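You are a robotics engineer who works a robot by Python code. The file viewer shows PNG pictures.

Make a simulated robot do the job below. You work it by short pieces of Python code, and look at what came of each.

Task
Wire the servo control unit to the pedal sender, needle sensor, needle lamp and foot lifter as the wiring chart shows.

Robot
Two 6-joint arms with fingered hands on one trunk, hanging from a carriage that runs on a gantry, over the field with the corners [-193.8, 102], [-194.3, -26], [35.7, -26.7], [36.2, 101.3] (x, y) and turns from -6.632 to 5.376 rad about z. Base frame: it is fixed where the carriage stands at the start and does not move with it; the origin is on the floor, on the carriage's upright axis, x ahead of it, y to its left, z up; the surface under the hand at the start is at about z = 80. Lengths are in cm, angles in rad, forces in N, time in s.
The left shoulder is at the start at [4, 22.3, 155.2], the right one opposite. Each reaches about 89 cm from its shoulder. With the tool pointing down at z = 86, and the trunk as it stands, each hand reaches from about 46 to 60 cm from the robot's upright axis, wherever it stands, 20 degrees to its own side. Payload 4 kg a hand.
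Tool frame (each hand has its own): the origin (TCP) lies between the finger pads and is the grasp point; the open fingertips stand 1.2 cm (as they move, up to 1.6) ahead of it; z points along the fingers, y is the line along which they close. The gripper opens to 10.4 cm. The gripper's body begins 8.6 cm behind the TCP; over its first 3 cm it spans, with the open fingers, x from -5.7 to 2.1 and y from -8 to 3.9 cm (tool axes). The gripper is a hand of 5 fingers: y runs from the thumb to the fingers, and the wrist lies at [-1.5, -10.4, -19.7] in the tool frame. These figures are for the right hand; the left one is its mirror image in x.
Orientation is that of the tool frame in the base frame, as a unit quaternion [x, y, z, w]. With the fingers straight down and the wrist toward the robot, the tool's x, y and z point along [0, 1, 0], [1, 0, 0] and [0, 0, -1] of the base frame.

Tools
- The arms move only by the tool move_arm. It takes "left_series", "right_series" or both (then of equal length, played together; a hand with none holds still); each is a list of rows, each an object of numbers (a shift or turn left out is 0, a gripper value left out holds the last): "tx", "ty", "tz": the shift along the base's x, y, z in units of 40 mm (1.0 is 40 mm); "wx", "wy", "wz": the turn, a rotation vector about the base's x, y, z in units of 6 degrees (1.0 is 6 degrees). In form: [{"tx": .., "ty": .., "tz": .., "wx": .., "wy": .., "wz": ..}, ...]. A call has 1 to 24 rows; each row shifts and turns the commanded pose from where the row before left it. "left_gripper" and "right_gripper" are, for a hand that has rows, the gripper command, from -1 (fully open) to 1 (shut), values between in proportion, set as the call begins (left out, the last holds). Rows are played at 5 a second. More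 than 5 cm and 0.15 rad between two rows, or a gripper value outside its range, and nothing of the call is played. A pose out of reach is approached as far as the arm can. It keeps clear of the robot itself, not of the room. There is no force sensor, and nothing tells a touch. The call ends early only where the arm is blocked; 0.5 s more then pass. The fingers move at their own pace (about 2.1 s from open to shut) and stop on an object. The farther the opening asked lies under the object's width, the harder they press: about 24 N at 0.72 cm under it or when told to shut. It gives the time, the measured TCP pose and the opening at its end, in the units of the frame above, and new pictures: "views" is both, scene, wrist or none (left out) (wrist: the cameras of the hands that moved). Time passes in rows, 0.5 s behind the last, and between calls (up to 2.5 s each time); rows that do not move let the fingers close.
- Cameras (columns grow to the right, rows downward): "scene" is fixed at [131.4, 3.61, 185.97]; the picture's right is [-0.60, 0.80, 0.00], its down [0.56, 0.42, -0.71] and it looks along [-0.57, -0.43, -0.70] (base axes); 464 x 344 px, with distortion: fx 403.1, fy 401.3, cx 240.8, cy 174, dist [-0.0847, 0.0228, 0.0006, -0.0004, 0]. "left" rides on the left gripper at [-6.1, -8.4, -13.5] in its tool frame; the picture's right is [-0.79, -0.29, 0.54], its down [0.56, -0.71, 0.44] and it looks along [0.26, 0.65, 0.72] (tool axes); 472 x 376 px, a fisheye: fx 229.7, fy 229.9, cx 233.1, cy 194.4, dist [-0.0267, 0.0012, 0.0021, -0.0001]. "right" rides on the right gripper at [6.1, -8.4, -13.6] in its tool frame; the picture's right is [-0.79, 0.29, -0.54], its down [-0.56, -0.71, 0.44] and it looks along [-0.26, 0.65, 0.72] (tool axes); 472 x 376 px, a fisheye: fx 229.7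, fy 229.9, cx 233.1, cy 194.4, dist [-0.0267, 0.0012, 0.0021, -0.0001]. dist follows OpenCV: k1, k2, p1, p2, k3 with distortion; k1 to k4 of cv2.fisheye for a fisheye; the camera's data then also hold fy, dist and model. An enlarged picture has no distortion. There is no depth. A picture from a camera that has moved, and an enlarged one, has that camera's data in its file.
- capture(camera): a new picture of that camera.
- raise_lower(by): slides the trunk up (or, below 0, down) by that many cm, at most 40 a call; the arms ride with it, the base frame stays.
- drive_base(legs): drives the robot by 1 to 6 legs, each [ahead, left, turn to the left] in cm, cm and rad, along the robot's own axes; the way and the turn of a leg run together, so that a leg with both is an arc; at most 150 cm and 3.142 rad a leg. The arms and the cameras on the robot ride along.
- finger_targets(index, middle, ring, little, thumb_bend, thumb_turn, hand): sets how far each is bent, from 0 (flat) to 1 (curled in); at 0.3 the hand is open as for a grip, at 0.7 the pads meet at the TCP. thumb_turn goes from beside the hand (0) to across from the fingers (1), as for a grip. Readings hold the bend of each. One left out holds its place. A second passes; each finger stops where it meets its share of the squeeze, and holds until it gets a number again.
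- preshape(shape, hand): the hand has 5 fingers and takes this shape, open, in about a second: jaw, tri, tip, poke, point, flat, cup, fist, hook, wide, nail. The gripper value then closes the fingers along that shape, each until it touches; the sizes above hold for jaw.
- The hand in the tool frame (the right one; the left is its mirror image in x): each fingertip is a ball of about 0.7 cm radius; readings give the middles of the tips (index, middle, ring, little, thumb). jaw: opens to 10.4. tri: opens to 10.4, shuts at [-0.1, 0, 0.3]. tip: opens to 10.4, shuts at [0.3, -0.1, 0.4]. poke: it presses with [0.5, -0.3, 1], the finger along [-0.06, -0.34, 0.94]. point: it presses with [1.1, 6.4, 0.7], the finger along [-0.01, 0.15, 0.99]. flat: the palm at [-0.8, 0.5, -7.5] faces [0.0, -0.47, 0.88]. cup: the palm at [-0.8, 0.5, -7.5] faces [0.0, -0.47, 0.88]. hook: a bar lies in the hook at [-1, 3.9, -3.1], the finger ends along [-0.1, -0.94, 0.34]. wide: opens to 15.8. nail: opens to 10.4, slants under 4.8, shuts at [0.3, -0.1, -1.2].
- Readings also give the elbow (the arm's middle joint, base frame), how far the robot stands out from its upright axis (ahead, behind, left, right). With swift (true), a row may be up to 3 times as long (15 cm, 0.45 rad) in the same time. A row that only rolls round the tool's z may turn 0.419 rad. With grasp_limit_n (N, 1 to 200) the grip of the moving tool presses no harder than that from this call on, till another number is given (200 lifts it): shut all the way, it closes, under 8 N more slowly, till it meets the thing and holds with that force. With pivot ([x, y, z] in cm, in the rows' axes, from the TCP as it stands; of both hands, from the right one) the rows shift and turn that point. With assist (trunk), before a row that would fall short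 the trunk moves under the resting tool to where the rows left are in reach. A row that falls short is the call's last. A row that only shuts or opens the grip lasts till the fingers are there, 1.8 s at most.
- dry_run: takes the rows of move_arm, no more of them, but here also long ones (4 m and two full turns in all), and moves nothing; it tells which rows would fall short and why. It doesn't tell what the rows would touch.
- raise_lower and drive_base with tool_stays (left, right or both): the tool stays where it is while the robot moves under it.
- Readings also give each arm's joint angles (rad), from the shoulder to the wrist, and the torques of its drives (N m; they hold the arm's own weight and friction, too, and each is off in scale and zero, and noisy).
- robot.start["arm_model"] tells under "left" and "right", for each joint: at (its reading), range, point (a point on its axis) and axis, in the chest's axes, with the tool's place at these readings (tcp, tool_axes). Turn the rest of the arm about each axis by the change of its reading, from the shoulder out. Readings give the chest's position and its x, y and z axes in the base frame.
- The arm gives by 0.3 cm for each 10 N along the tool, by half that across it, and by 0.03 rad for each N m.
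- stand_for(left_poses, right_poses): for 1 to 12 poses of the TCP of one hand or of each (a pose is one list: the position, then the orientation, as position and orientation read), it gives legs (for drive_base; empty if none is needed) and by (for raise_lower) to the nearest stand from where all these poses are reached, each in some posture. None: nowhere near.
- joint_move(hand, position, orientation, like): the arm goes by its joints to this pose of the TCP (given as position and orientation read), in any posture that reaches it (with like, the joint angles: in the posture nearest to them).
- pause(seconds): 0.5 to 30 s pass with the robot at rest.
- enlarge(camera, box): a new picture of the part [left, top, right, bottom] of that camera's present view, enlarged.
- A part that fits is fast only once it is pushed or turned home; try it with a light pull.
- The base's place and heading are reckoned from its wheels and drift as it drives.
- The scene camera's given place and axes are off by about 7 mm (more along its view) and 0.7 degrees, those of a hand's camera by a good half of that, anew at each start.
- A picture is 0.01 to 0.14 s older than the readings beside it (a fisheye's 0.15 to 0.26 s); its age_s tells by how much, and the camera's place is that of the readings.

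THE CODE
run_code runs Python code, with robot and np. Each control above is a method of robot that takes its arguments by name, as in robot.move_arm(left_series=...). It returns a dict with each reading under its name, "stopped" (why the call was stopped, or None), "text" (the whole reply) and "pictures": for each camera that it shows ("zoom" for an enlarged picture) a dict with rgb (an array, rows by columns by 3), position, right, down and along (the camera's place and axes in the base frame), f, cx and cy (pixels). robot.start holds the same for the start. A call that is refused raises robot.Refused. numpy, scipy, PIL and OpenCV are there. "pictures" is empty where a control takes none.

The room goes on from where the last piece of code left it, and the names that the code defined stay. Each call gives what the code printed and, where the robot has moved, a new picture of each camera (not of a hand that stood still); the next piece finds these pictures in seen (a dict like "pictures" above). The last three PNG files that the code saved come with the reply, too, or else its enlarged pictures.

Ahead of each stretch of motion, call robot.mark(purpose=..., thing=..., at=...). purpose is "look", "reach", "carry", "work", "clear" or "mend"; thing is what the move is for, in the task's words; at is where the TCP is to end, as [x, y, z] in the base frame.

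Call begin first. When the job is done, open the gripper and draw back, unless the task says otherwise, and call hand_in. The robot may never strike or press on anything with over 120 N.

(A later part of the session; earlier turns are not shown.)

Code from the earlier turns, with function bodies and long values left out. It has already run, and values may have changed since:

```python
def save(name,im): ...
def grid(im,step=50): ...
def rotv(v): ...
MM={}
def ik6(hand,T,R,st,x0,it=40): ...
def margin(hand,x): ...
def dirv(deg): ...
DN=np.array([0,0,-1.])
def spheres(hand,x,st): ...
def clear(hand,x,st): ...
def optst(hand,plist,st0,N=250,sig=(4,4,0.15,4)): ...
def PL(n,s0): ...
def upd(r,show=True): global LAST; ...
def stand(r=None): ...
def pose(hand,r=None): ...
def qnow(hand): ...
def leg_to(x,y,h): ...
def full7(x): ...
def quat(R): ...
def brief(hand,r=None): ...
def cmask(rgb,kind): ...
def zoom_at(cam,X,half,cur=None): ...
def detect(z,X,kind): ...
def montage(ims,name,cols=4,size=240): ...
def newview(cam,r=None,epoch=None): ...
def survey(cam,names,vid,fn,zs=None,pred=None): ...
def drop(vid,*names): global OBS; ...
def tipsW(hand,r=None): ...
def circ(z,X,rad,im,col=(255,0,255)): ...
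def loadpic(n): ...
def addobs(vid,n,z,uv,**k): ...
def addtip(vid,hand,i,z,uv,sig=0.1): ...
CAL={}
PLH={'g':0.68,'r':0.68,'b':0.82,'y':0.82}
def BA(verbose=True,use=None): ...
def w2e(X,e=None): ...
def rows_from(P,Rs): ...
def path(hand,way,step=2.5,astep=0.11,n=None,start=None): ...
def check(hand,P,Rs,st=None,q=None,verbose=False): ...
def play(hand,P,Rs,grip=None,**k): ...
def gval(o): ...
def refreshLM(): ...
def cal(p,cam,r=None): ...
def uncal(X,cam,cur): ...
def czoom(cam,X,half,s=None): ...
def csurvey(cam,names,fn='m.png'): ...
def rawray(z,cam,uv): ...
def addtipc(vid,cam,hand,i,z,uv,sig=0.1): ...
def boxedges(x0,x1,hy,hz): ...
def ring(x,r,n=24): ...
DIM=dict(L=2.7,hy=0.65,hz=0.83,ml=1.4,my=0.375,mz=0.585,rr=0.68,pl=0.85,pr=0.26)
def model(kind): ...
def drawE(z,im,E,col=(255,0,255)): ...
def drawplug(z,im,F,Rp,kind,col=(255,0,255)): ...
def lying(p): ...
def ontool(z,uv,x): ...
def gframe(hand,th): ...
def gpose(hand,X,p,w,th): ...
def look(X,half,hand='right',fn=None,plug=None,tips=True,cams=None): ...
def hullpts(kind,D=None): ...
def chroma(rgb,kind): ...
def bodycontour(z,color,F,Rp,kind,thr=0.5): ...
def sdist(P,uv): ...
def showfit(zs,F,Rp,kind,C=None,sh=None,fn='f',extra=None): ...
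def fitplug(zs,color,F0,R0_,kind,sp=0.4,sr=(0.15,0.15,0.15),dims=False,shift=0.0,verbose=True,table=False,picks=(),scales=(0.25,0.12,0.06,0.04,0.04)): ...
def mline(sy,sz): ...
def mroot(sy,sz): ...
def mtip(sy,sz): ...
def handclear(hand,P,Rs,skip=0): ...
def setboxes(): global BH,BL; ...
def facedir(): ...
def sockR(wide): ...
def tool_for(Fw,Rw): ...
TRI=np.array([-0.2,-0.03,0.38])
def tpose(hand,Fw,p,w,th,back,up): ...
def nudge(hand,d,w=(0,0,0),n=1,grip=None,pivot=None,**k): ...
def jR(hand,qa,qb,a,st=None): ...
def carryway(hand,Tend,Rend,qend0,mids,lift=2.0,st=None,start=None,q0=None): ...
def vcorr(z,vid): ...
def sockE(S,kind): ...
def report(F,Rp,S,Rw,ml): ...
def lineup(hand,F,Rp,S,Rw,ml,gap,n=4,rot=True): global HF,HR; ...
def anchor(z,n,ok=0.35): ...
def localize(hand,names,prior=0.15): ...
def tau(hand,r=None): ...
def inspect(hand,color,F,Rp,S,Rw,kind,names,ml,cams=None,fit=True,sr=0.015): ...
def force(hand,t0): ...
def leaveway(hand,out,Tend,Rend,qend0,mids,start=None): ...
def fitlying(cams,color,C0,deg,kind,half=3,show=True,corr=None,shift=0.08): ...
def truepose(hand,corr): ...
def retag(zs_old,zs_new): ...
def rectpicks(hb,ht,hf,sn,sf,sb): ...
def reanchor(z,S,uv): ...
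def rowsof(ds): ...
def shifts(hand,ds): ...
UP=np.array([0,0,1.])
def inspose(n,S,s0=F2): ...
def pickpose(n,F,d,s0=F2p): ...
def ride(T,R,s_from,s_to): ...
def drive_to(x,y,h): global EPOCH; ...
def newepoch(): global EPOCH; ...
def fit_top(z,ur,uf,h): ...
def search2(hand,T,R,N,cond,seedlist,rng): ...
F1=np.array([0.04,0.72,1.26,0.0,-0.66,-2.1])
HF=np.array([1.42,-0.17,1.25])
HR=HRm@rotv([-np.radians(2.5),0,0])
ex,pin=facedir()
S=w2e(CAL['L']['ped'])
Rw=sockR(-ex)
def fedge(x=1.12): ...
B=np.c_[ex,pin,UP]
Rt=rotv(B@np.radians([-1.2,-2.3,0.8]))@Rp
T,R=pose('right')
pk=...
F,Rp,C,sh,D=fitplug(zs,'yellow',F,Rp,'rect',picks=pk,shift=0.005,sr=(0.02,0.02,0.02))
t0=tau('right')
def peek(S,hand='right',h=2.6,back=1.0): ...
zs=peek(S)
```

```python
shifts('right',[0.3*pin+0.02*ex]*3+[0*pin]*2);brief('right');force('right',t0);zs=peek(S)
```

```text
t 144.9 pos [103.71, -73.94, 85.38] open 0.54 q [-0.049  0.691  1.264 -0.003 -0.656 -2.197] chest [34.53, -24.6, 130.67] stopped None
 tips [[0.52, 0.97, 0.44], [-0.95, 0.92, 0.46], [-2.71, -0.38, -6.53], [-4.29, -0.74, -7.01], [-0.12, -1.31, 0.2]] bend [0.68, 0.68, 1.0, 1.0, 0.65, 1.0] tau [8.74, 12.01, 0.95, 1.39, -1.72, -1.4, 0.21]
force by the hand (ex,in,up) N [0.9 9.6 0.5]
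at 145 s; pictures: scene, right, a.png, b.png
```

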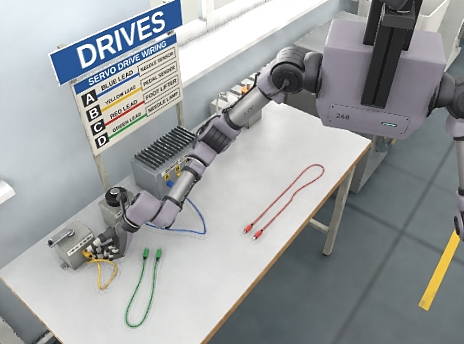

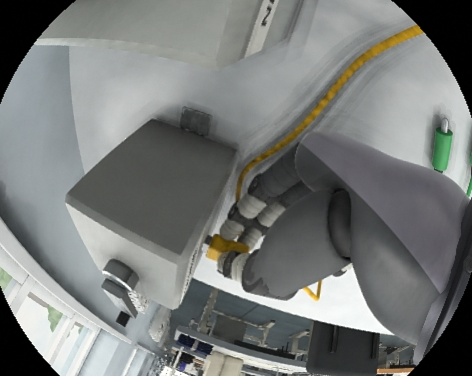

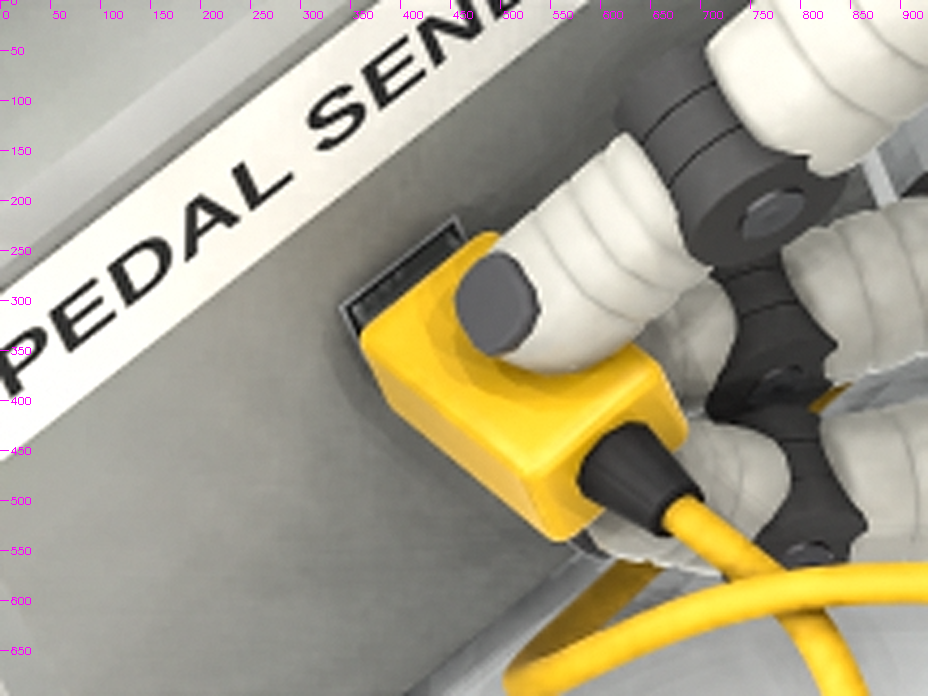

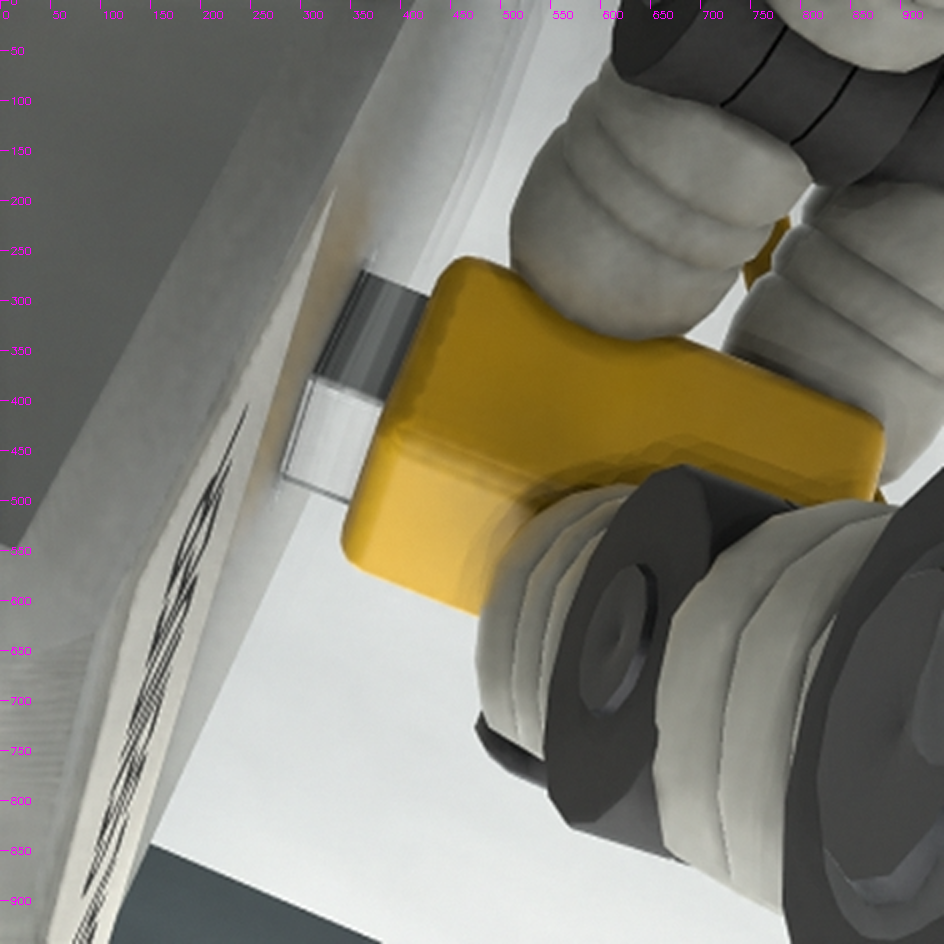

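```python
shifts('right',[0.28*pin+0.03*UP]*3+[0*pin]*2);brief('right');force('right',t0);zs=peek(S)
```

```text
t 145.9 pos [103.65, -74.36, 85.35] open 0.54 q [-0.052  0.703  1.255  0.012 -0.641 -2.201] chest [34.45, -24.62, 130.6] stopped None
 tips [[0.61, 0.81, 0.43], [-0.95, 0.92, 0.46], [-2.71, -0.38, -6.53], [-4.29, -0.74, -7.01], [-0.12, -1.31, 0.2]] bend [0.68, 0.68, 1.0, 1.0, 0.65, 1.0] tau [7.56, 13.15, 0.9, -0.05, -1.65, -2.5, 0.33]
force by the hand (ex,in,up) N [-1.8 12.8  1.3]
at 146 s; pictures: scene, right, a.png, b.png
```

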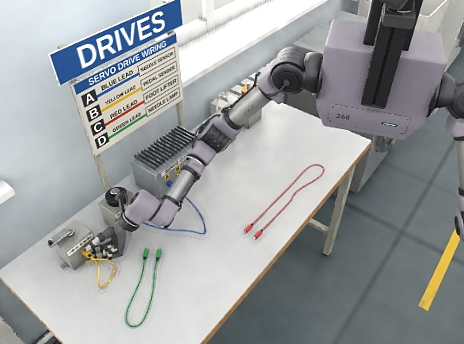

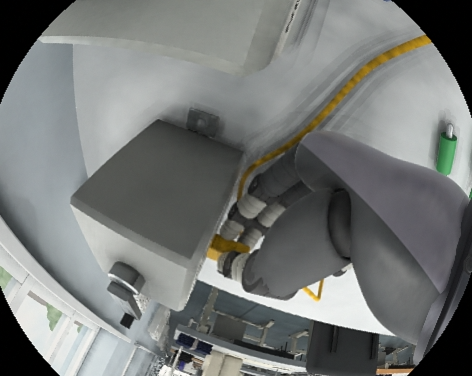

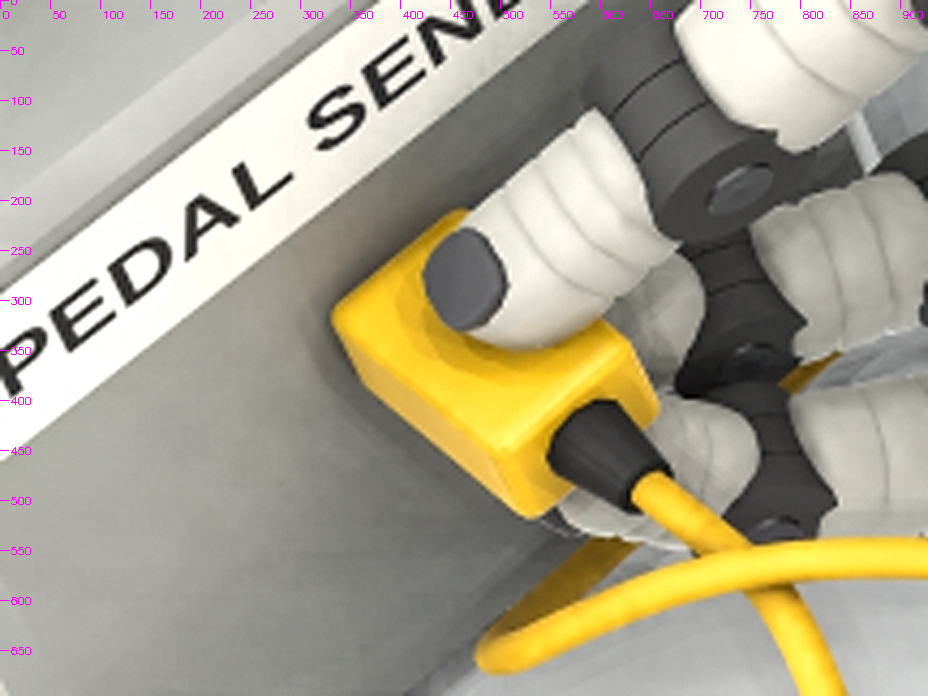

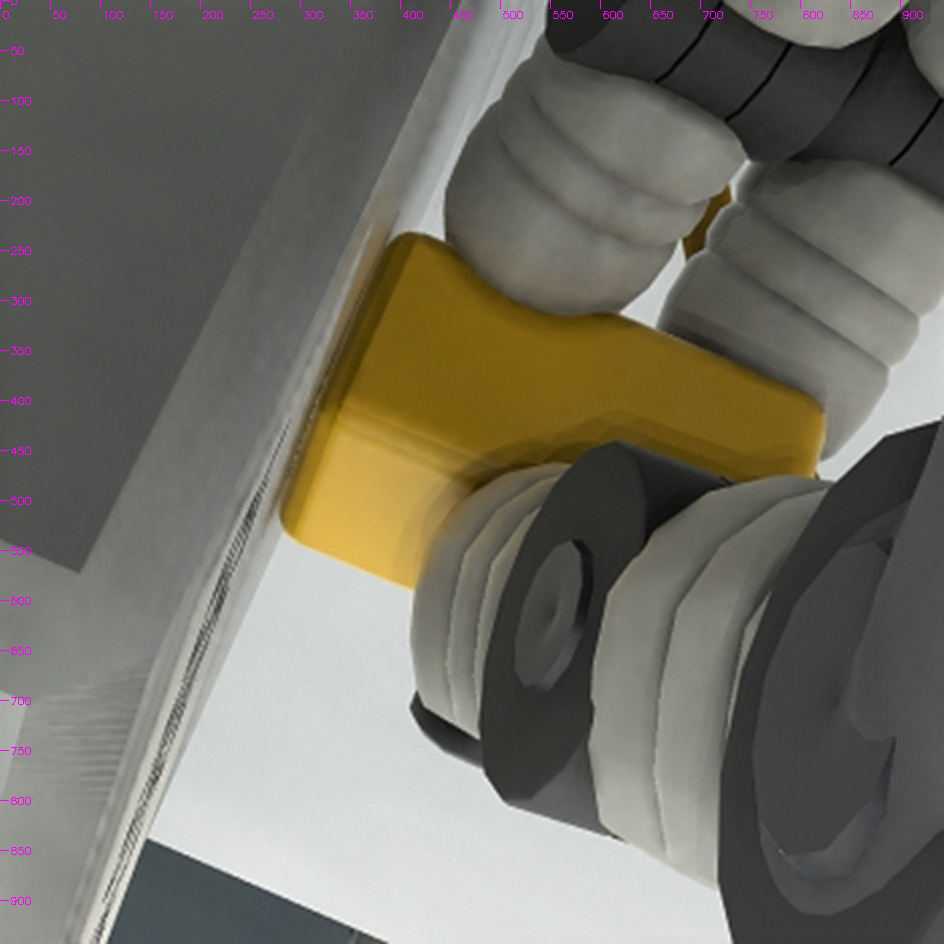

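```python
robot.mark(purpose='work',thing='light pull on the yellow plug in the pedal sender',at=[float(v) for v in pose('right')[0]-0.5*pin])
shifts('right',[-0.425*pin-0.03*UP]*4+[0*pin]*2);brief('right');force('right',t0);zs=peek(S)
```

```text
t 147.2 pos [103.68, -74.03, 85.27] open 0.53 q [-0.038  0.679  1.26  -0.021 -0.672 -2.197] chest [34.56, -24.8, 130.66] stopped None
 tips [[0.59, 1.0, 0.43], [-0.95, 0.92, 0.46], [-2.71, -0.38, -6.53], [-4.29, -0.74, -7.01], [0.15, -1.32, 0.21]] bend [0.68, 0.69, 1.0, 1.0, 0.65, 1.0] tau [10.61, 6.63, 0.83, 6.28, -1.07, 1.9, -0.25]
force by the hand (ex,in,up) N [ 2.2 -4.  -0.5]
at 147 s; pictures: scene, right, left, a.png, b.png
```

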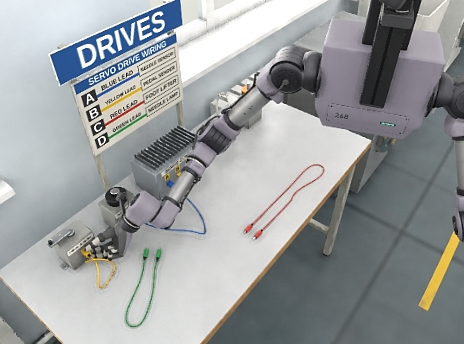

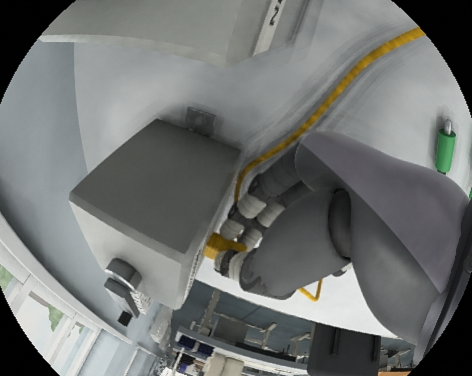

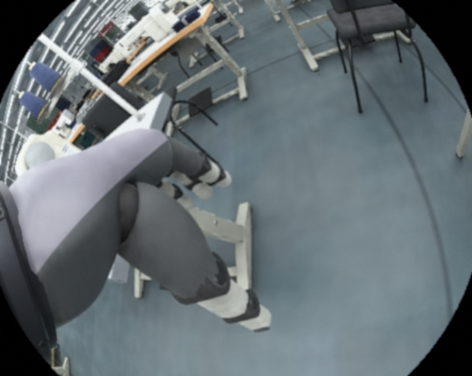

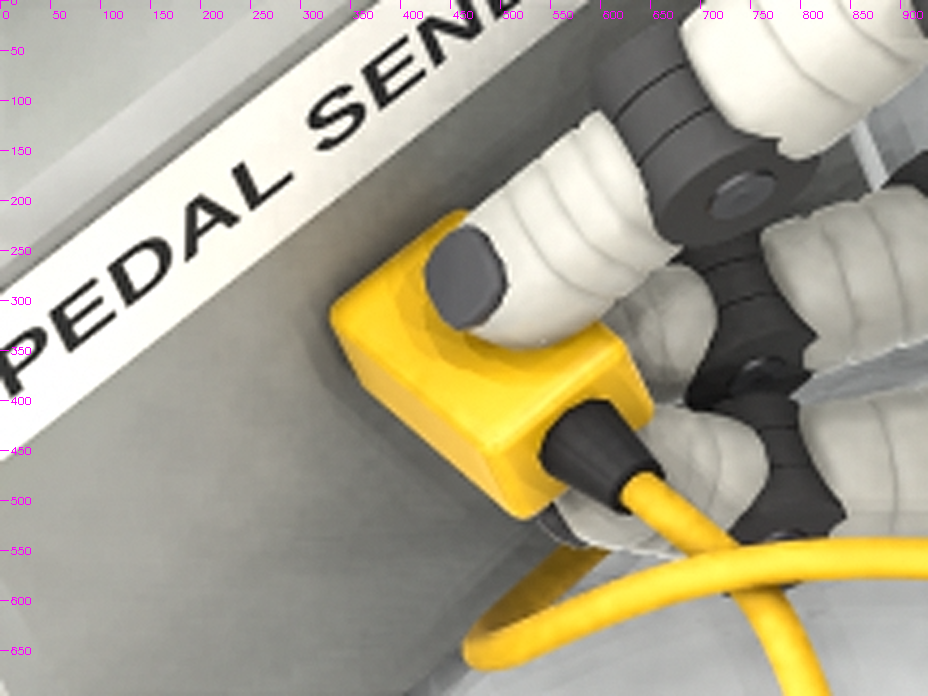

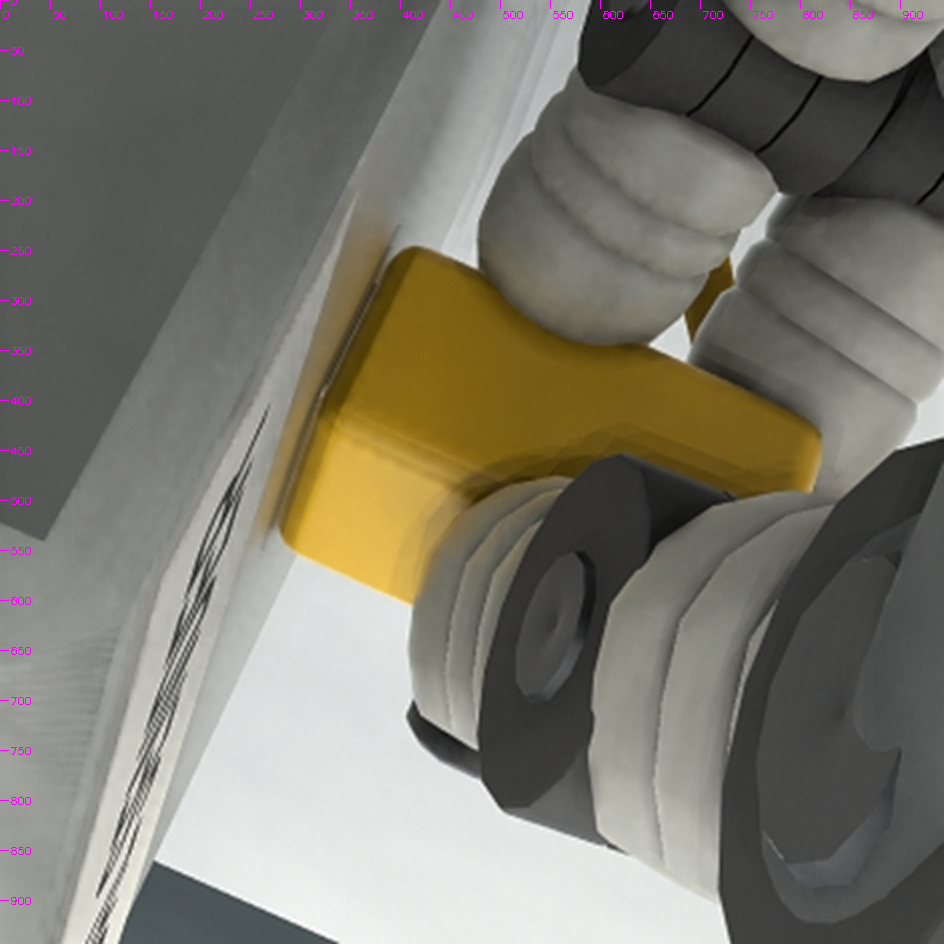

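```python
print(TRI,PLH)
L={n:w2e(v) for n,v in CAL['L'].items()}
for n in('r1','r2','g1','g2','C','D','lamp','lift'):print(n,L[n])
z=czoom('scene',(L['r1']+L['r2'])/2,4,2);save('a.png',grid(z['rgb']))
z=czoom('right',L['g1'],3,2);save('b.png',grid(z['rgb']))
```

```text
[-0.2  -0.03  0.38] {'g': 0.68, 'r': 0.68, 'b': 0.85, 'y': 0.85}
r1 [ 64.615 -39.907  80.825]
r2 [ 64.544 -43.905  80.811]
g1 [ 91.885 -63.042  80.771]
g2 [ 89.585 -59.766  80.792]
C [ 58.096 -75.932  85.423]
D [ 52.888 -75.96   85.421]
lamp [ 34.678 -75.99   85.425]
lift [ 16.642 -76.086  85.416]
at 147 s; pictures: a.png, b.png
```

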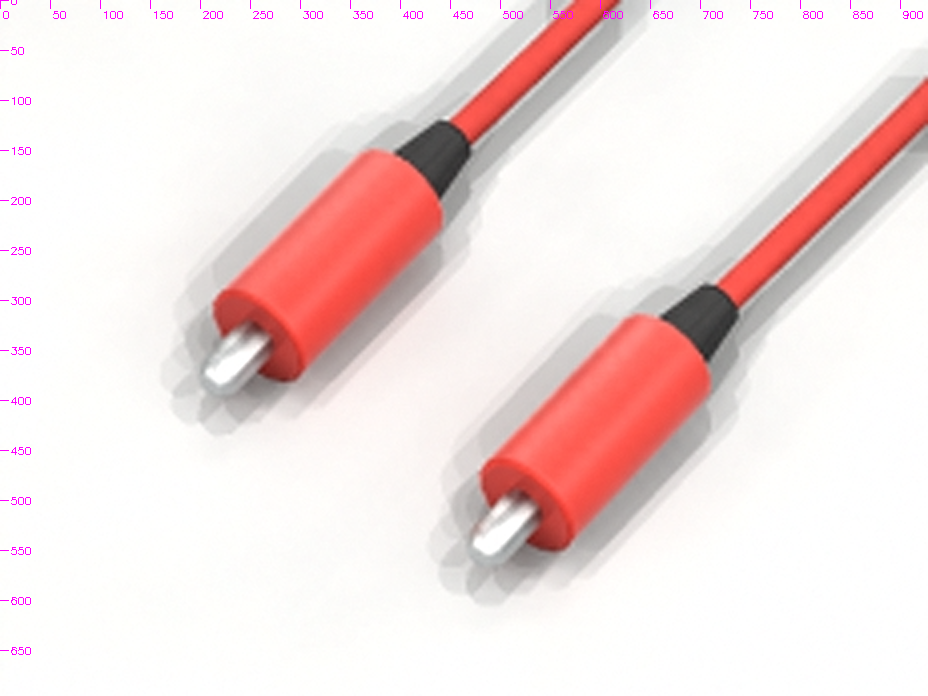

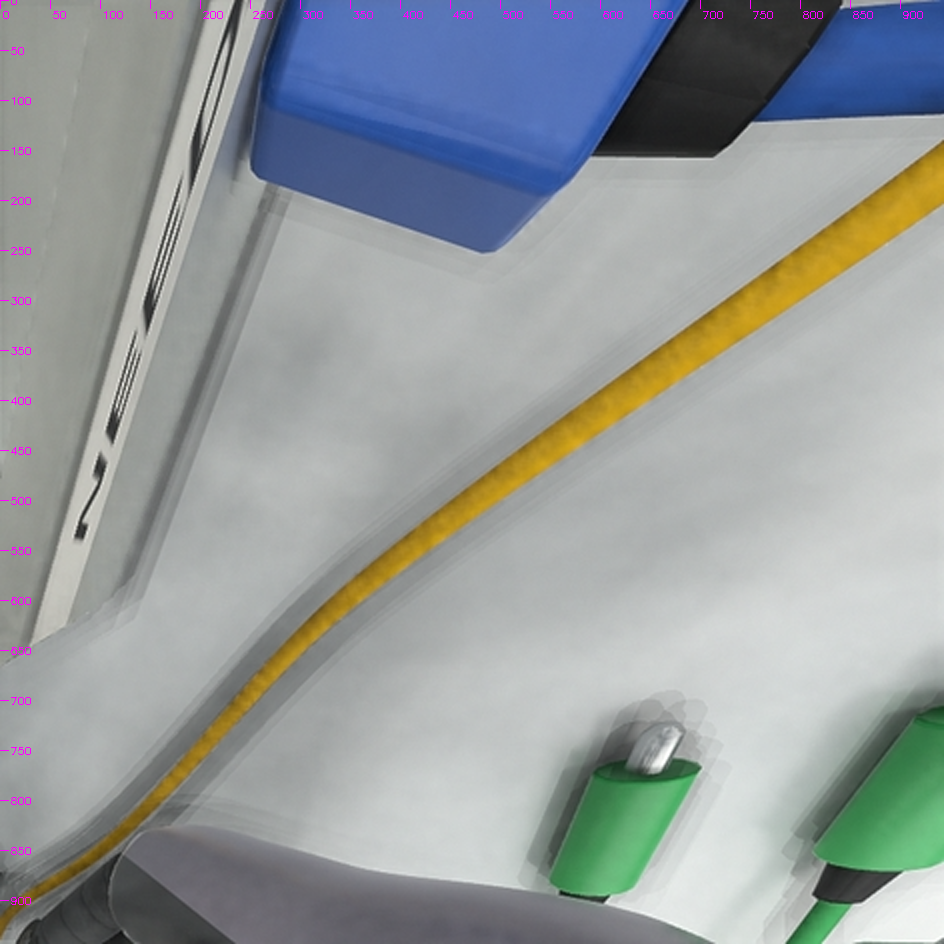

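```python
FR={}
for n,col,dg in(('r1','red',-2),('r2','red',-2),('g1','green',-146),('g2','green',-146)):
    p=dirv(dg);F0=L[n]+p*1.35;F0[2]=CAL['tz']+0.68
    z=czoom('scene',F0-p*1.0,3,2)
    Fq,Rq,C,sh,D=fitplug([z],col,F0,lying(p),'round',table=True,dims=True,sr=(0.01,0.01,0.3),sp=0.6,shift=0.001,scales=(0.5,0.25,0.12,0.06,0.04))
    FR[n]=(Fq,np.degrees(np.arctan2(Rq[1,0],Rq[0,0])));print(n,FR[n])
    if n in('r2','g1'):showfit([z],Fq,Rq,'round',C,sh,fn=n)
print(MM['right']['rg'],MM['left']['rg'])
```

```text
fit F [ 66.024 -39.991  80.793] axis [ 1.    -0.019 -0.   ] wide [ 0. -0.  1.] drot [0.  0.  0.9] sd [0.03 0.02 0.03] [0.6 0.4 0.5] shift [-0. -0.] inl [0.81] {'Lr': 2.803, 'rr': 0.65, 'hz': 0.85}
r1 (array([ 66.024, -39.991,  80.793]), np.float64(-1.085937169992982))
fit F [ 65.975 -43.913  80.793] axis [ 1.    -0.015 -0.   ] wide [ 0. -0.  1.] drot [0.  0.  1.1] sd [0.03 0.02 0.03] [0.6 0.4 0.5] shift [0. 0.] inl [0.82] {'Lr': 2.801, 'rr': 0.648, 'hz': 0.85}
r2 (array([ 65.975, -43.913,  80.793]), np.float64(-0.8824238636590779))
fit F [ 90.84  -63.847  80.793] axis [-0.817 -0.576  0.   ] wide [0. 0. 1.] drot [-0.  -0.   1.2] sd [0.02 0.02 0.03] [0.6 0.4 0.4] shift [-0. -0.] inl [0.81] {'Lr': 2.799, 'rr': 0.646, 'hz': 0.85}
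g1 (array([ 90.84 , -63.847,  80.793]), np.float64(-144.81435551592435))
fit F [ 88.541 -60.583  80.793] axis [-0.82  -0.572  0.   ] wide [0. 0. 1.] drot [-0.  -0.   0.9] sd [0.02 0.02 0.03] [0.6 0.4 0.4] shift [-0. -0.] inl [0.81] {'Lr': 2.796, 'rr': 0.646, 'hz': 0.85}
g2 (array([ 88.541, -60.583,  80.793]), np.float64(-145.1172236256247))
[[-1.152  2.967]
 [-0.401  2.566]
 [ 0.035  2.513]
 [-2.862  2.862]
 [-2.007  2.007]
 [-3.002  3.002]] [[-1.152  2.967]
 [-0.401  2.566]
 [ 0.035  2.513]
 [-2.862  2.862]
 [-2.007  2.007]
 [-3.002  3.002]]
at 147 s; pictures: r20.png, g10.png
```

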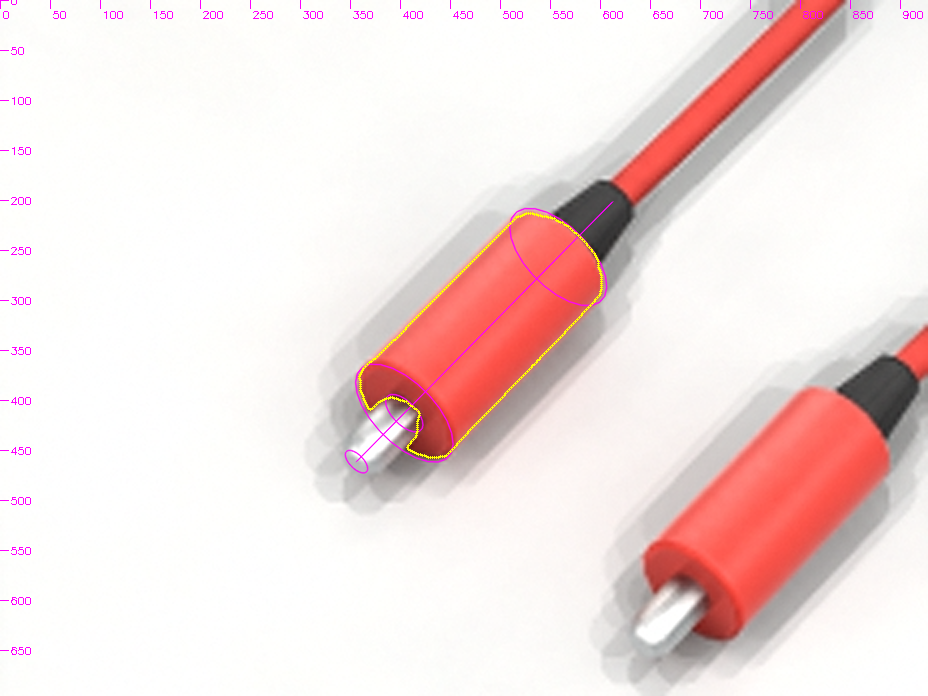

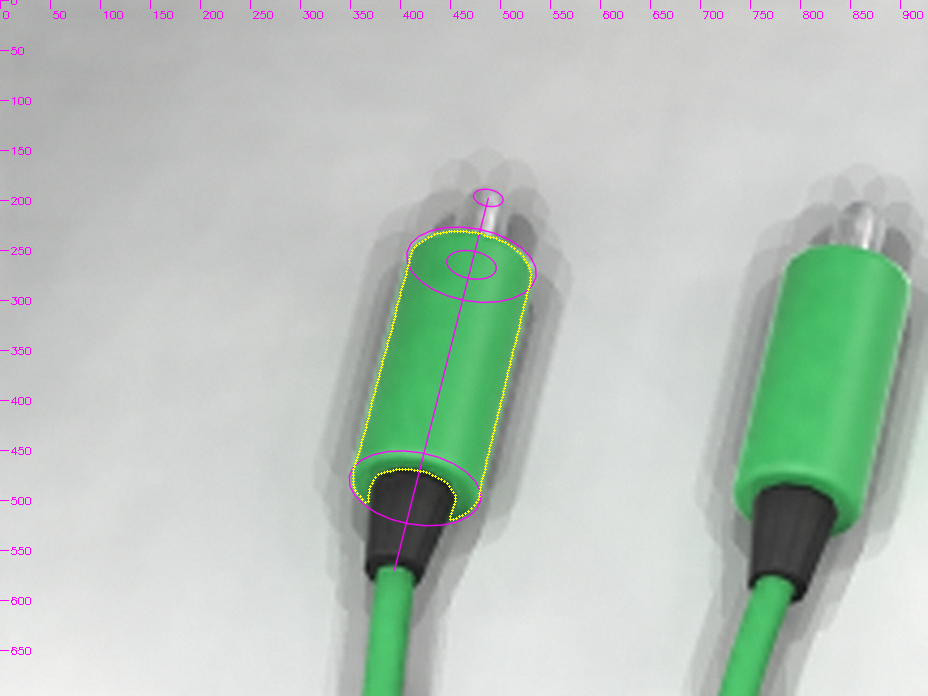

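```python
DIM.update(Lr=2.8,rr=0.65,pl=0.98);PLH.update(g=0.65,r=0.65)
THR=np.radians(13)
def rpick(n,s0,hand='right',F=None,d=None):
    F=FR[n][0] if F is None else F;d=FR[n][1] if d is None else d
    T,R=tpose(hand,F,dirv(d),DN,THR,1.7,0.3);return [(n,T,R,s0),(n+'h',T+4*UP,R,s0)]
def wphi(phi): return np.cos(np.radians(phi))*DN+np.sin(np.radians(phi))*ex
def rins(n,phi,s0,hand='right'):
    S=w2e(CAL['L'][n]);T,R=tpose(hand,S,pin,wphi(phi),THR,1.7,0.3);return [(n,T+1.0*pin,R,s0),(n+'p',T-4*pin+0.6*UP,R,s0)]
seeds=[np.array(s,float) for s in([0,0.5,1.3,0,-0.8,-2],[-0.3,0.2,1.4,0.7,-1.6,-1.9],[0,0.5,1.3,0,-0.8,0],[0,0.5,1.3,0,-0.8,2],[-0.6,0.7,1.4,2.4,0.6,2],[-0.6,0.4,1.7,2.4,1,-0.5],[0,0.5,1.3,-1,-1,-1],[0,0.5,1.3,1,-1,1])]
def allik(hand,T,R,st):
    out=[]
    for s0 in seeds:
        q,s=ik6(hand,T,R,st,s0,it=40)
        if q is not None and not any(np.abs(q-o[0]).max()<0.1 for o in out):out.append((q,round(s,1),round(margin(hand,q),2),clear(hand,q,st)[:2]))
    return out
for st in([34.5,-24.8,0.37,130.6],[34.5,-24.8,0.37,145],[20,-20,0.2,140],[10,-15,0,145]):
    print('stand',st)
    for pl in(rpick('r2',F1),rpick('g2',F1),rins('lift',60,F1),rins('C',60,F1),rins('lamp',65,F1)):
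        n,T,R,_=pl[0]
        for o in allik('right',T,R,st):print('  ',n,o[0].round(2),o[1:3],round(float(o[3][0]),1),o[3][1])
```

```text
stand [34.5, -24.8, 0.37, 130.6]
   r2 [-0.58 -0.06  2.38  2.4   1.78 -1.31] (np.float64(5.2), np.float64(0.13)) 11.7 table
   g2 [ 0.64  0.6   0.68  0.86 -2.   -2.13] (np.float64(2.5), np.float64(0.01)) 8.6 ped
stand [34.5, -24.8, 0.37, 145]
   r2 [-0.47 -0.27  1.54 -0.99 -1.25  2.34] (np.float64(9.1), np.float64(0.13)) 11.7 table
   r2 [-0.49 -0.02  1.87  2.44  1.47 -1.01] (np.float64(9.1), np.float64(0.38)) 11.7 table
stand [20, -20, 0.2, 140]
   r2 [-0.07 -0.15  1.43 -0.85 -1.37  2.03] (np.float64(10.0), np.float64(0.25)) 11.4 table
   r2 [-0.09  0.1   1.71  2.57  1.58 -1.29] (np.float64(9.8), np.float64(0.3)) 11.7 table
   C [-0.82  0.94  1.72  0.28 -0.61 -2.2 ] (np.float64(6.6), np.float64(0.33)) 0.7 shade
stand [10, -15, 0, 145]
   r2 [ 0.44 -0.13  0.56 -0.93 -1.06  2.21] (np.float64(5.3), np.float64(0.27)) 11.5 table
   r2 [ 0.4   0.02  0.93  2.46  1.21 -1.27] (np.float64(6.9), np.float64(0.41)) 11.7 table
   lift [-1.14  1.02  1.33 -2.42 -0.09  0.44] (np.float64(1.7), np.float64(0.01)) 5.0 coil
   lamp [-0.74  0.75  1.52  0.31 -0.34 -2.6 ] (np.float64(4.4), np.float64(0.4)) 3.5 coil
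at 147 s; pictures: none, as the robot has not moved
```

```python
import time
def score1(hand,T,R,st,sd):
    best=(-1,None)
    for s0 in sd:
        q,s=ik6(hand,T,R,st,s0,it=20)
        if q is None:continue
        w=min(margin(hand,q),s/12,clear(hand,q,st)[0]/8)
        if w>best[0]:best=(w,q)
    return best
t=time.time()
def scan(hand,T,R,sd,xs,ys,hs,zs_):
    out=[]
    for x in xs:
        for y in ys:
            for h in hs:
                for z in zs_:
                    w,q=score1(hand,T,R,(x,y,h,z),sd)
                    if w>0.15:out.append((round(float(w),2),(x,y,h,z),q.round(2)))
    out.sort(key=lambda o:-o[0]);return out
n,T,R,_=rpick('g2',F1)[0]
o=scan('right',T,R,[np.array([0.5,0.6,0.8,0.8,-1.8,-2.1]),np.array([0.5,0.6,0.8,-2.3,1.8,1])],[30,35],[-25],[0,0.3,0.6,0.9,1.2],[125,132,139,146]);print(o[:8],time.time()-t)
n,T,R,_=rpick('g2',F1,'left')[0]
o=scan('left',T,R,[np.array([0.5,0.3,1.0,0.4,-1.1,0]),np.array([0.5,0.3,1.0,-0.8,-1.1,1.5])],[35],[-25],[-0.6,-0.9,-1.2,-1.5],[125,132,139,146]);print(*o[:8],time.time()-t,sep='\n')
```

```text
[(0.26, (35, -25, 0.9, 132), array([-0.73,  1.29,  1.01,  2.29, -1.36, -2.19])), (0.25, (35, -25, 0.6, 125), array([-0.09,  1.16,  1.26,  1.76, -1.75, -1.8 ])), (0.22, (35, -25, 0.6, 132), array([ 0.21,  0.94,  0.5 , -1.86,  1.79,  0.72])), (0.16, (30, -25, 0.9, 125), array([-0.76,  1.45,  0.91,  2.45, -1.48, -2.22]))] 0.38816261291503906
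(0.76, (35, -25, -1.2, 132), array([ 0.08,  0.37,  1.59,  0.4 , -0.99,  0.31]))
(0.73, (35, -25, -1.2, 125), array([ 0.09,  0.45,  1.78,  0.43, -1.17,  0.41]))
(0.64, (35, -25, -1.2, 139), array([ 0.12,  0.31,  1.35,  0.41, -0.8 ,  0.2 ]))
(0.51, (35, -25, -1.5, 132), array([-0.47,  0.86,  1.75,  0.38, -0.62,  1.03]))
(0.48, (35, -25, -1.5, 139), array([-0.32,  0.65,  1.52,  0.4 , -0.56,  0.76]))
(0.47, (35, -25, -1.2, 146), array([ 0.21,  0.26,  1.03,  0.48, -0.59,  0.04]))
(0.4, (35, -25, -0.9, 139), array([ 0.43, -0.01,  1.02,  0.29, -0.82, -0.12]))
(0.39, (35, -25, -0.9, 125), array([ 0.41, -0.01,  1.49,  0.22, -1.26,  0.02]))
0.472210168838501
at 147 s; pictures: none, as the robot has not moved
```

```python
sdR=[np.array(s,float) for s in([-0.5,0.8,1.5,0.2,-0.6,-2.2],[0,0.5,1.3,0,-0.8,0],[-0.6,0.7,1.4,2.4,0.6,2],[-0.6,0.7,1.4,-2.4,0.6,0.5])]
t=time.time()
for n,phi in(('lift',60),('lift',30),('lift',0),('C',60),('C',30)):
    _,T,R,_=rins(n,phi,F1)[0]
    o=scan('right',T,R,sdR,[-30,-20,-10,0,10,20,30] if n=='lift' else[0,10,20,30],[-25,-15],[-0.9,-0.6,-0.3,0,0.3],[130,140,150]);print(n,phi,handclear('right',[T-0.6*pin],[R]),*o[:7],time.time()-t,sep='\n  ')
_,T,R,_=rpick('r2',F1)[0]
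o=scan('right',T,R,[np.array([0,-0.1,1.4,-0.85,-1.37,2.0]),np.array([0,0.1,1.7,2.5,1.5,-1.3]),np.array([0,0.3,1.4,-1.2,-1.2,-2.8])],[0,10,20,30],[-25,-15,-5],[-0.9,-0.6,-0.3,0,0.3],[130,140,150]);print('r2',*o[:25],time.time()-t,sep='\n  ')
```

```text
lift
  60
  [(-0.0, 'lift', 7)]
  (0.63, (20, -25, -0.9, 150), array([-0.29,  0.3 ,  1.56,  0.54, -0.89,  2.29]))
  (0.62, (0, -15, -0.6, 130), array([-0.11,  0.87,  1.67, -2.24,  1.09, -0.37]))
  (0.62, (10, -15, -0.9, 140), array([ 0.05,  0.26,  1.57,  0.45, -1.24,  2.38]))
  (0.61, (20, -15, -0.9, 130), array([-0.19,  0.96,  1.61, -1.99,  1.02, -0.77]))
  (0.61, (20, -15, -0.9, 150), array([-0.02,  0.38,  1.25,  0.69, -0.92,  2.15]))
  (0.6, (10, -15, -0.9, 150), array([ 0.14,  0.2 ,  1.15,  0.47, -0.94,  2.21]))
  (0.59, (-30, -15, 0, 130), array([-0.12,  1.06,  1.35, -2.17,  0.94,  0.03]))
  4.8481285572052
lift
  30
  [(-0.0, 'lift', 7)]
  (0.37, (-30, -25, 0.3, 140), array([-0.21,  1.01,  1.24, -2.23,  1.33,  0.18]))
  (0.37, (-30, -25, 0.3, 150), array([-0.01,  0.77,  0.86, -2.46,  1.17, -0.02]))
  (0.37, (-30, -15, 0.3, 140), array([-0.17,  1.06,  0.91, -2.11,  1.2 , -0.12]))
  (0.37, (-20, -25, 0.3, 140), array([-0.71,  1.24,  1.51, -2.03,  1.03,  0.45]))
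  (0.37, (-20, -25, 0.3, 150), array([-0.4 ,  0.86,  1.19, -2.32,  1.08,  0.18]))
  (0.37, (-20, -15, 0, 130), array([-0.1 ,  1.13,  1.41, -2.19,  1.51, -0.01]))
  (0.37, (-20, -15, 0, 140), array([-0.  ,  0.89,  1.17, -2.43,  1.4 , -0.15]))
  9.03620719909668
lift
  0
  [(-0.0, 'lift', 7)]
  13.18727731704712
C
  60
  [(-0.1, 'ctl', 7)]
  (0.34, (0, -25, 0.3, 140), array([-0.16,  0.7 ,  1.39,  0.43, -0.94, -2.66]))
  (0.34, (10, -25, 0.3, 140), array([-0.56,  1.09,  1.44, -2.37,  0.64,  0.62]))
  (0.34, (10, -25, 0.3, 150), array([-0.31,  0.56,  1.25,  0.29, -0.65, -2.62]))
  (0.34, (20, -25, 0, 130), array([-0.53,  1.29,  1.86, -2.37,  0.86,  0.69]))
  (0.34, (20, -15, 0.3, 150), array([-0.59,  0.71,  1.2 ,  0.5 , -0.36, -2.64]))
  (0.34, (30, -15, -0.6, 140), array([ 0.19,  0.17,  1.39,  0.25, -1.17,  2.67]))
  (0.34, (30, -15, -0.6, 150), array([ 0.31,  0.13,  0.91,  0.27, -0.81,  2.55]))
  15.693152666091919
C
  30
  [(-0.1, 'ctl', 7)]
  (0.59, (10, -25, 0.3, 140), array([-0.15,  0.98,  1.2 , -2.28,  1.36,  0.15]))
  (0.59, (30, -15, 0, 140), array([-0.38,  1.08,  1.38, -2.2 ,  1.21,  0.02]))
  (0.54, (20, -15, 0.3, 150), array([-0.27,  0.9 ,  0.79, -2.14,  0.96, -0.19]))
  (0.52, (20, -25, 0.3, 150), array([-0.35,  0.84,  1.15, -2.34,  1.1 ,  0.16]))
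  (0.51, (10, -15, 0.3, 140), array([-0.09,  1.03,  0.86, -2.17,  1.23, -0.15]))
  (0.49, (30, -15, 0.3, 150), array([-0.67,  0.96,  1.03, -1.99,  0.78, -0.05]))
  (0.47, (20, -25, 0.3, 140), array([-0.63,  1.2 ,  1.48, -2.05,  1.09,  0.41]))
  18.242772579193115
r2
  (0.69, (10, -5, 0.3, 140), array([ 0.05,  0.31,  1.24, -0.39, -1.32,  2.05]))
  (0.63, (20, -5, 0.3, 140), array([-0.26,  0.31,  1.56, -0.39, -1.38,  2.13]))
  (0.63, (20, -5, 0.3, 150), array([-0.12,  0.23,  1.09, -0.52, -1.06,  2.27]))
  (0.61, (30, -5, 0.3, 140), array([-0.55,  0.28,  1.77, -0.45, -1.35,  2.23]))
  (0.6, (30, -5, 0.3, 150), array([-0.4 ,  0.2 ,  1.32, -0.57, -1.06,  2.35]))
  (0.54, (0, -5, 0.3, 130), array([ 0.35,  0.36,  1.15, -0.34, -1.46,  1.87]))
  (0.52, (0, -15, 0.3, 140), array([ 0.47,  0.13,  0.7 , -0.6 , -1.22,  2.13]))
  (0.5, (10, -15, 0.3, 140), array([ 0.11,  0.1 ,  1.23, -0.59, -1.39,  2.07]))
  (0.49, (0, -5, 0.3, 140), array([ 0.45,  0.29,  0.67, -0.47, -1.11,  2.05]))
  (0.49, (10, -15, 0.3, 150), array([ 0.26,  0.08,  0.66, -0.7 , -1.05,  2.34]))
  (0.47, (0, -15, 0.3, 130), array([ 0.4 ,  0.16,  1.15, -0.54, -1.54,  1.92]))
  (0.47, (10, -5, 0.3, 150), array([ 0.24,  0.24,  0.63, -0.57, -0.93,  2.26]))
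  (0.45, (20, -15, 0.3, 140), array([-0.17,  0.05,  1.54, -0.64, -1.43,  2.08]))
  (0.44, (20, -15, 0.3, 150), array([-0.07,  0.04,  1.09, -0.71, -1.15,  2.31]))
  (0.44, (30, -5, 0, 130), array([-0.26,  0.04,  1.95, -0.61, -1.5 ,  1.66]))
  (0.44, (30, -5, 0, 140), array([-0.26,  0.04,  1.61, -0.66, -1.23,  1.86]))
  (0.44, (30, -5, 0, 150), array([-0.15,  0.04,  1.16, -0.78, -0.97,  2.11]))
  (0.43, (10, -5, 0, 130), array([ 0.32,  0.02,  1.29, -0.63, -1.43,  1.69]))
  (0.43, (10, -5, 0, 140), array([ 0.36,  0.02,  0.89, -0.7 , -1.15,  1.92]))
  (0.43, (20, -5, 0, 130), array([ 0.03,  0.03,  1.67, -0.62, -1.5 ,  1.65]))
  (0.43, (20, -5, 0, 140), array([ 0.04,  0.03,  1.33, -0.66, -1.24,  1.85]))
  (0.43, (20, -5, 0, 150), array([ 0.16,  0.03,  0.81, -0.8 , -0.94,  2.14]))
  (0.42, (0, -5, 0, 130), array([ 0.69,  0.02,  0.69, -0.67, -1.24,  1.83]))
  (0.42, (20, -15, 0, 150), array([ 0.12,  0.02,  1.15,  2.44,  1.17, -1.23]))
  (0.41, (30, -15, 0, 150), array([-0.18,  0.02,  1.47,  2.45,  1.18, -1.24]))
  20.87444043159485
at 147 s; pictures: none, as the robot has not moved
```

```python
sp=[np.array([0,0.1,1.4,-0.6,-1.3,2.0])];si=[np.array([0,0.3,1.4,0.4,-1.0,2.4])]
def both(pk,n,phi,xs,ys,hs,zs_):
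    _,T1,R1,_=rpick(pk,F1)[0];_,T2,R2,_=rins(n,phi,F1)[0];out=[]
    for x in xs:
        for y in ys:
            for h in hs:
                for z in zs_:
                    st=(x,y,h,z);w,q=score1('right',T1,R1,st,sp)
                    if w<0.12:continue
                    w2,q2=score1('right',T2,R2,st,si)
                    if w2<0.12:continue
                    out.append((round(float(min(w,w2)),2),st,q.round(2),q2.round(2)))
    out.sort(key=lambda o:-o[0]);return out
for pk,n,phi in(('r1','C',60),('r1','C',45),('r1','C',30),('r2','lift',60),('r2','lift',40)):
    o=both(pk,n,phi,[15,20,25,30,35],[-20,-15,-10,-5,0,5],[-0.9,-0.75,-0.6,-0.45,-0.3,-0.15],[130,135,140,145,150]);print(pk,n,phi,*o[:5],sep='\n  ')
```

```text
r1
  C
  60
  (0.34, (25, 5, -0.15, 135), array([ 0.02,  0.04,  1.52, -0.6 , -1.28,  1.62]), array([ 0.15,  0.89,  0.94,  1.01, -0.91,  2.63]))
  (0.34, (30, 0, -0.15, 145), array([-0.1 , -0.05,  1.3 , -0.79, -1.03,  1.87]), array([ 0.  ,  0.77,  0.91,  1.01, -0.7 ,  2.59]))
  (0.34, (35, 0, -0.15, 145), array([-0.24, -0.03,  1.43, -0.78, -1.02,  1.87]), array([-0.19,  0.84,  1.03,  1.12, -0.63,  2.62]))
  (0.34, (35, 5, -0.3, 135), array([-0.15, -0.05,  1.7 , -0.65, -1.2 ,  1.48]), array([ 0.06,  0.89,  1.1 ,  1.04, -0.93,  2.59]))
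  (0.34, (35, 5, -0.3, 140), array([-0.13, -0.04,  1.51, -0.68, -1.07,  1.6 ]), array([ 0.22,  0.78,  0.84,  1.  , -0.87,  2.4 ]))
r1
  C
  45
  (0.35, (35, 5, -0.3, 135), array([-0.15, -0.05,  1.7 , -0.65, -1.2 ,  1.48]), array([ 0.25,  0.8 ,  1.03,  0.72, -1.22,  2.62]))
  (0.35, (35, 5, -0.3, 140), array([-0.13, -0.04,  1.51, -0.68, -1.07,  1.6 ]), array([ 0.38,  0.71,  0.75,  0.64, -1.09,  2.49]))
  (0.35, (35, 5, -0.15, 140), array([-0.26,  0.09,  1.61, -0.59, -1.14,  1.75]), array([ 0.01,  0.9 ,  0.94,  0.93, -1.  ,  2.65]))
  (0.34, (25, 5, -0.15, 135), array([ 0.02,  0.04,  1.52, -0.6 , -1.28,  1.62]), array([ 0.39,  0.8 ,  0.79,  0.68, -1.18,  2.61]))
  (0.32, (30, 5, -0.3, 135), array([-0.01, -0.08,  1.55, -0.68, -1.2 ,  1.49]), array([ 0.48,  0.69,  0.82,  0.56, -1.22,  2.54]))
r1
  C
  30
  (0.35, (35, 5, -0.3, 135), array([-0.15, -0.05,  1.7 , -0.65, -1.2 ,  1.48]), array([ 0.51,  0.68,  0.78,  0.36, -1.4 ,  2.53]))
  (0.34, (35, 5, -0.3, 130), array([-0.13, -0.06,  1.85, -0.63, -1.34,  1.38]), array([ 0.44,  0.75,  1.  ,  0.44, -1.56,  2.59]))
  (0.31, (30, 5, -0.3, 130), array([ 0.  , -0.1 ,  1.71, -0.67, -1.33,  1.38]), array([ 0.68,  0.63,  0.73,  0.26, -1.5 ,  2.52]))
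  (0.31, (30, 5, -0.15, 130), array([-0.12,  0.08,  1.83, -0.54, -1.43,  1.54]), array([ 0.32,  0.88,  0.99,  0.6 , -1.52,  2.69]))
  (0.31, (30, 5, -0.15, 135), array([-0.13,  0.07,  1.67, -0.57, -1.29,  1.63]), array([ 0.42,  0.79,  0.75,  0.49, -1.37,  2.6 ]))
r2
  lift
  60
  (0.31, (20, 0, -0.15, 145), array([ 0.22,  0.01,  0.91, -0.75, -0.97,  1.9 ]), array([-0.73,  1.02,  0.82,  2.5 , -0.5 ,  1.51]))
  (0.3, (15, 5, -0.3, 140), array([ 0.54, -0.05,  0.6 , -0.8 , -0.91,  1.81]), array([-0.47,  1.11,  0.98,  1.85, -0.59,  2.06]))
  (0.29, (20, 5, -0.3, 140), array([ 0.34, -0.03,  0.93, -0.72, -0.99,  1.69]), array([-0.53,  1.13,  0.87,  2.11, -0.61,  1.81]))
  (0.27, (25, 0, -0.3, 145), array([ 0.18, -0.09,  0.97, -0.85, -0.93,  1.81]), array([-0.58,  1.02,  0.81,  2.23, -0.57,  1.59]))
  (0.27, (30, 5, -0.45, 135), array([ 0.13, -0.13,  1.39, -0.69, -1.11,  1.38]), array([-0.59,  1.26,  0.89,  2.27, -0.7 ,  1.67]))
r2
  lift
  40
  (0.35, (15, 5, -0.3, 140), array([ 0.54, -0.05,  0.6 , -0.8 , -0.91,  1.81]), array([-0.44,  1.09,  1.15,  1.17, -0.83,  2.62]))
  (0.35, (20, 5, -0.3, 140), array([ 0.34, -0.03,  0.93, -0.72, -0.99,  1.69]), array([-0.61,  1.16,  1.15,  1.34, -0.7 ,  2.56]))
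  (0.32, (20, 5, -0.3, 145), array([ 0.42, -0.02,  0.61, -0.84, -0.82,  1.89]), array([-0.29,  0.96,  0.87,  1.19, -0.79,  2.33]))
  (0.31, (25, 0, -0.3, 145), array([ 0.18, -0.09,  0.97, -0.85, -0.93,  1.81]), array([-0.72,  1.04,  1.18,  1.25, -0.56,  2.6 ]))
  (0.31, (25, 5, -0.3, 140), array([ 0.18, -0.01,  1.16, -0.67, -1.04,  1.62]), array([-0.74,  1.2 ,  1.1 ,  1.54, -0.59,  2.42]))
at 147 s; pictures: none, as the robot has not moved
```

```python
for ph1,ph2 in((40,35),(50,45)):
    pl=rpick('r2',sp[0])+rpick('r1',sp[0])+rins('lift',ph1,np.array([-0.6,1.16,1.15,1.34,-0.7,2.56]))+rins('C',ph2,np.array([0.4,0.8,0.8,0.6,-1.2,2.6]))
    stR=optst('right',pl,[22,4,-0.25,139],N=400)
```

```text
stand [ 22.     4.    -0.25 139.  ] score -1.00
   r2 [ 0.217 -0.001  1.142 -0.665 -1.081  1.651] 8.6 11.5 table {'sh': [20.0, -19.0, 139.0], 'el': [30.0, -21.0, 106.0], 'fe': [59.0, -28.0, 97.0], 'wr': [59.0, -33.0, 100.0]}
   r2h [ 0.203 -0.005  1.299 -0.629 -1.195  1.558] 9.4 15.7 table {'sh': [20.0, -19.0, 139.0], 'el': [30.0, -21.0, 106.0], 'fe': [60.0, -28.0, 101.0], 'wr': [59.0, -33.0, 104.0]}
   r1 [ 0.186 -0.079  1.178 -0.748 -1.106  1.676] 8.6 11.7 table {'sh': [20.0, -19.0, 139.0], 'el': [30.0, -18.0, 106.0], 'fe': [59.0, -24.0, 97.0], 'wr': [59.0, -29.0, 100.0]}
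   r1h [ 0.174 -0.09   1.33  -0.719 -1.211  1.576] 9.4 15.7 table {'sh': [20.0, -19.0, 139.0], 'el': [30.0, -18.0, 106.0], 'fe': [60.0, -24.0, 101.0], 'wr': [59.0, -29.0, 104.0]}
   lift [-0.994  1.32   1.238  1.629 -0.424  2.6  ] 3.0 2.9 coil {'sh': [20.0, -19.0, 139.0], 'el': [7.0, -50.0, 132.0], 'fe': [16.0, -65.0, 106.0], 'wr': [12.0, -70.0, 107.0]}
   liftp None
   C None
   Cp [ 0.718  0.497  0.487  0.204 -1.213  2.625] 2.5 8.8 ctl {'sh': [20.0, -19.0, 139.0], 'el': [38.0, -40.0, 118.0], 'fe': [59.0, -60.0, 107.0], 'wr': [55.0, -64.0, 108.0]}
stand [ 35.      0.829  -0.373 144.779] score 0.21
   r2 [-0.055 -0.081  1.262 -0.793 -0.905  1.679] 7.2 11.5 table {'sh': [31.0, -21.0, 145.0], 'el': [33.0, -19.0, 110.0], 'fe': [59.0, -28.0, 97.0], 'wr': [59.0, -33.0, 100.0]}
   r2h [-0.085 -0.098  1.436 -0.741 -1.009  1.558] 8.0 15.7 table {'sh': [31.0, -21.0, 145.0], 'el': [32.0, -18.0, 110.0], 'fe': [60.0, -28.0, 101.0], 'wr': [59.0, -33.0, 104.0]}
   r1 [-0.094 -0.161  1.285 -0.892 -0.91   1.713] 7.1 11.7 table {'sh': [31.0, -21.0, 145.0], 'el': [32.0, -16.0, 111.0], 'fe': [59.0, -24.0, 97.0], 'wr': [59.0, -29.0, 100.0]}
   r1h [-0.124 -0.189  1.455 -0.845 -1.002  1.582] 7.8 15.7 table {'sh': [31.0, -21.0, 145.0], 'el': [32.0, -15.0, 111.0], 'fe': [60.0, -24.0, 101.0], 'wr': [59.0, -29.0, 104.0]}
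   lift [-0.508  1.021  0.696  1.984 -0.659  1.636] 2.5 3.6 coil {'sh': [31.0, -21.0, 145.0], 'el': [14.0, -46.0, 128.0], 'fe': [14.0, -70.0, 107.0], 'wr': [8.0, -70.0, 106.0]}
   liftp [-0.912  1.113  1.119  2.099 -0.359  1.836] 2.5 8.1 coil {'sh': [31.0, -21.0, 145.0], 'el': [10.0, -46.0, 133.0], 'fe': [14.0, -64.0, 108.0], 'wr': [8.0, -65.0, 107.0]}
   C [ 0.424  0.55   0.691  0.493 -1.009  2.49 ] 4.4 4.2 ctl {'sh': [31.0, -21.0, 145.0], 'el': [38.0, -44.0, 119.0], 'fe': [56.0, -65.0, 106.0], 'wr': [52.0, -69.0, 107.0]}
   Cp [ 0.186  0.539  1.088  0.464 -1.134  2.695] 8.4 8.3 ctl {'sh': [31.0, -21.0, 145.0], 'el': [32.0, -41.0, 116.0], 'fe': [55.0, -59.0, 107.0], 'wr': [52.0, -64.0, 107.0]}
at 147 s; pictures: none, as the robot has not moved
```

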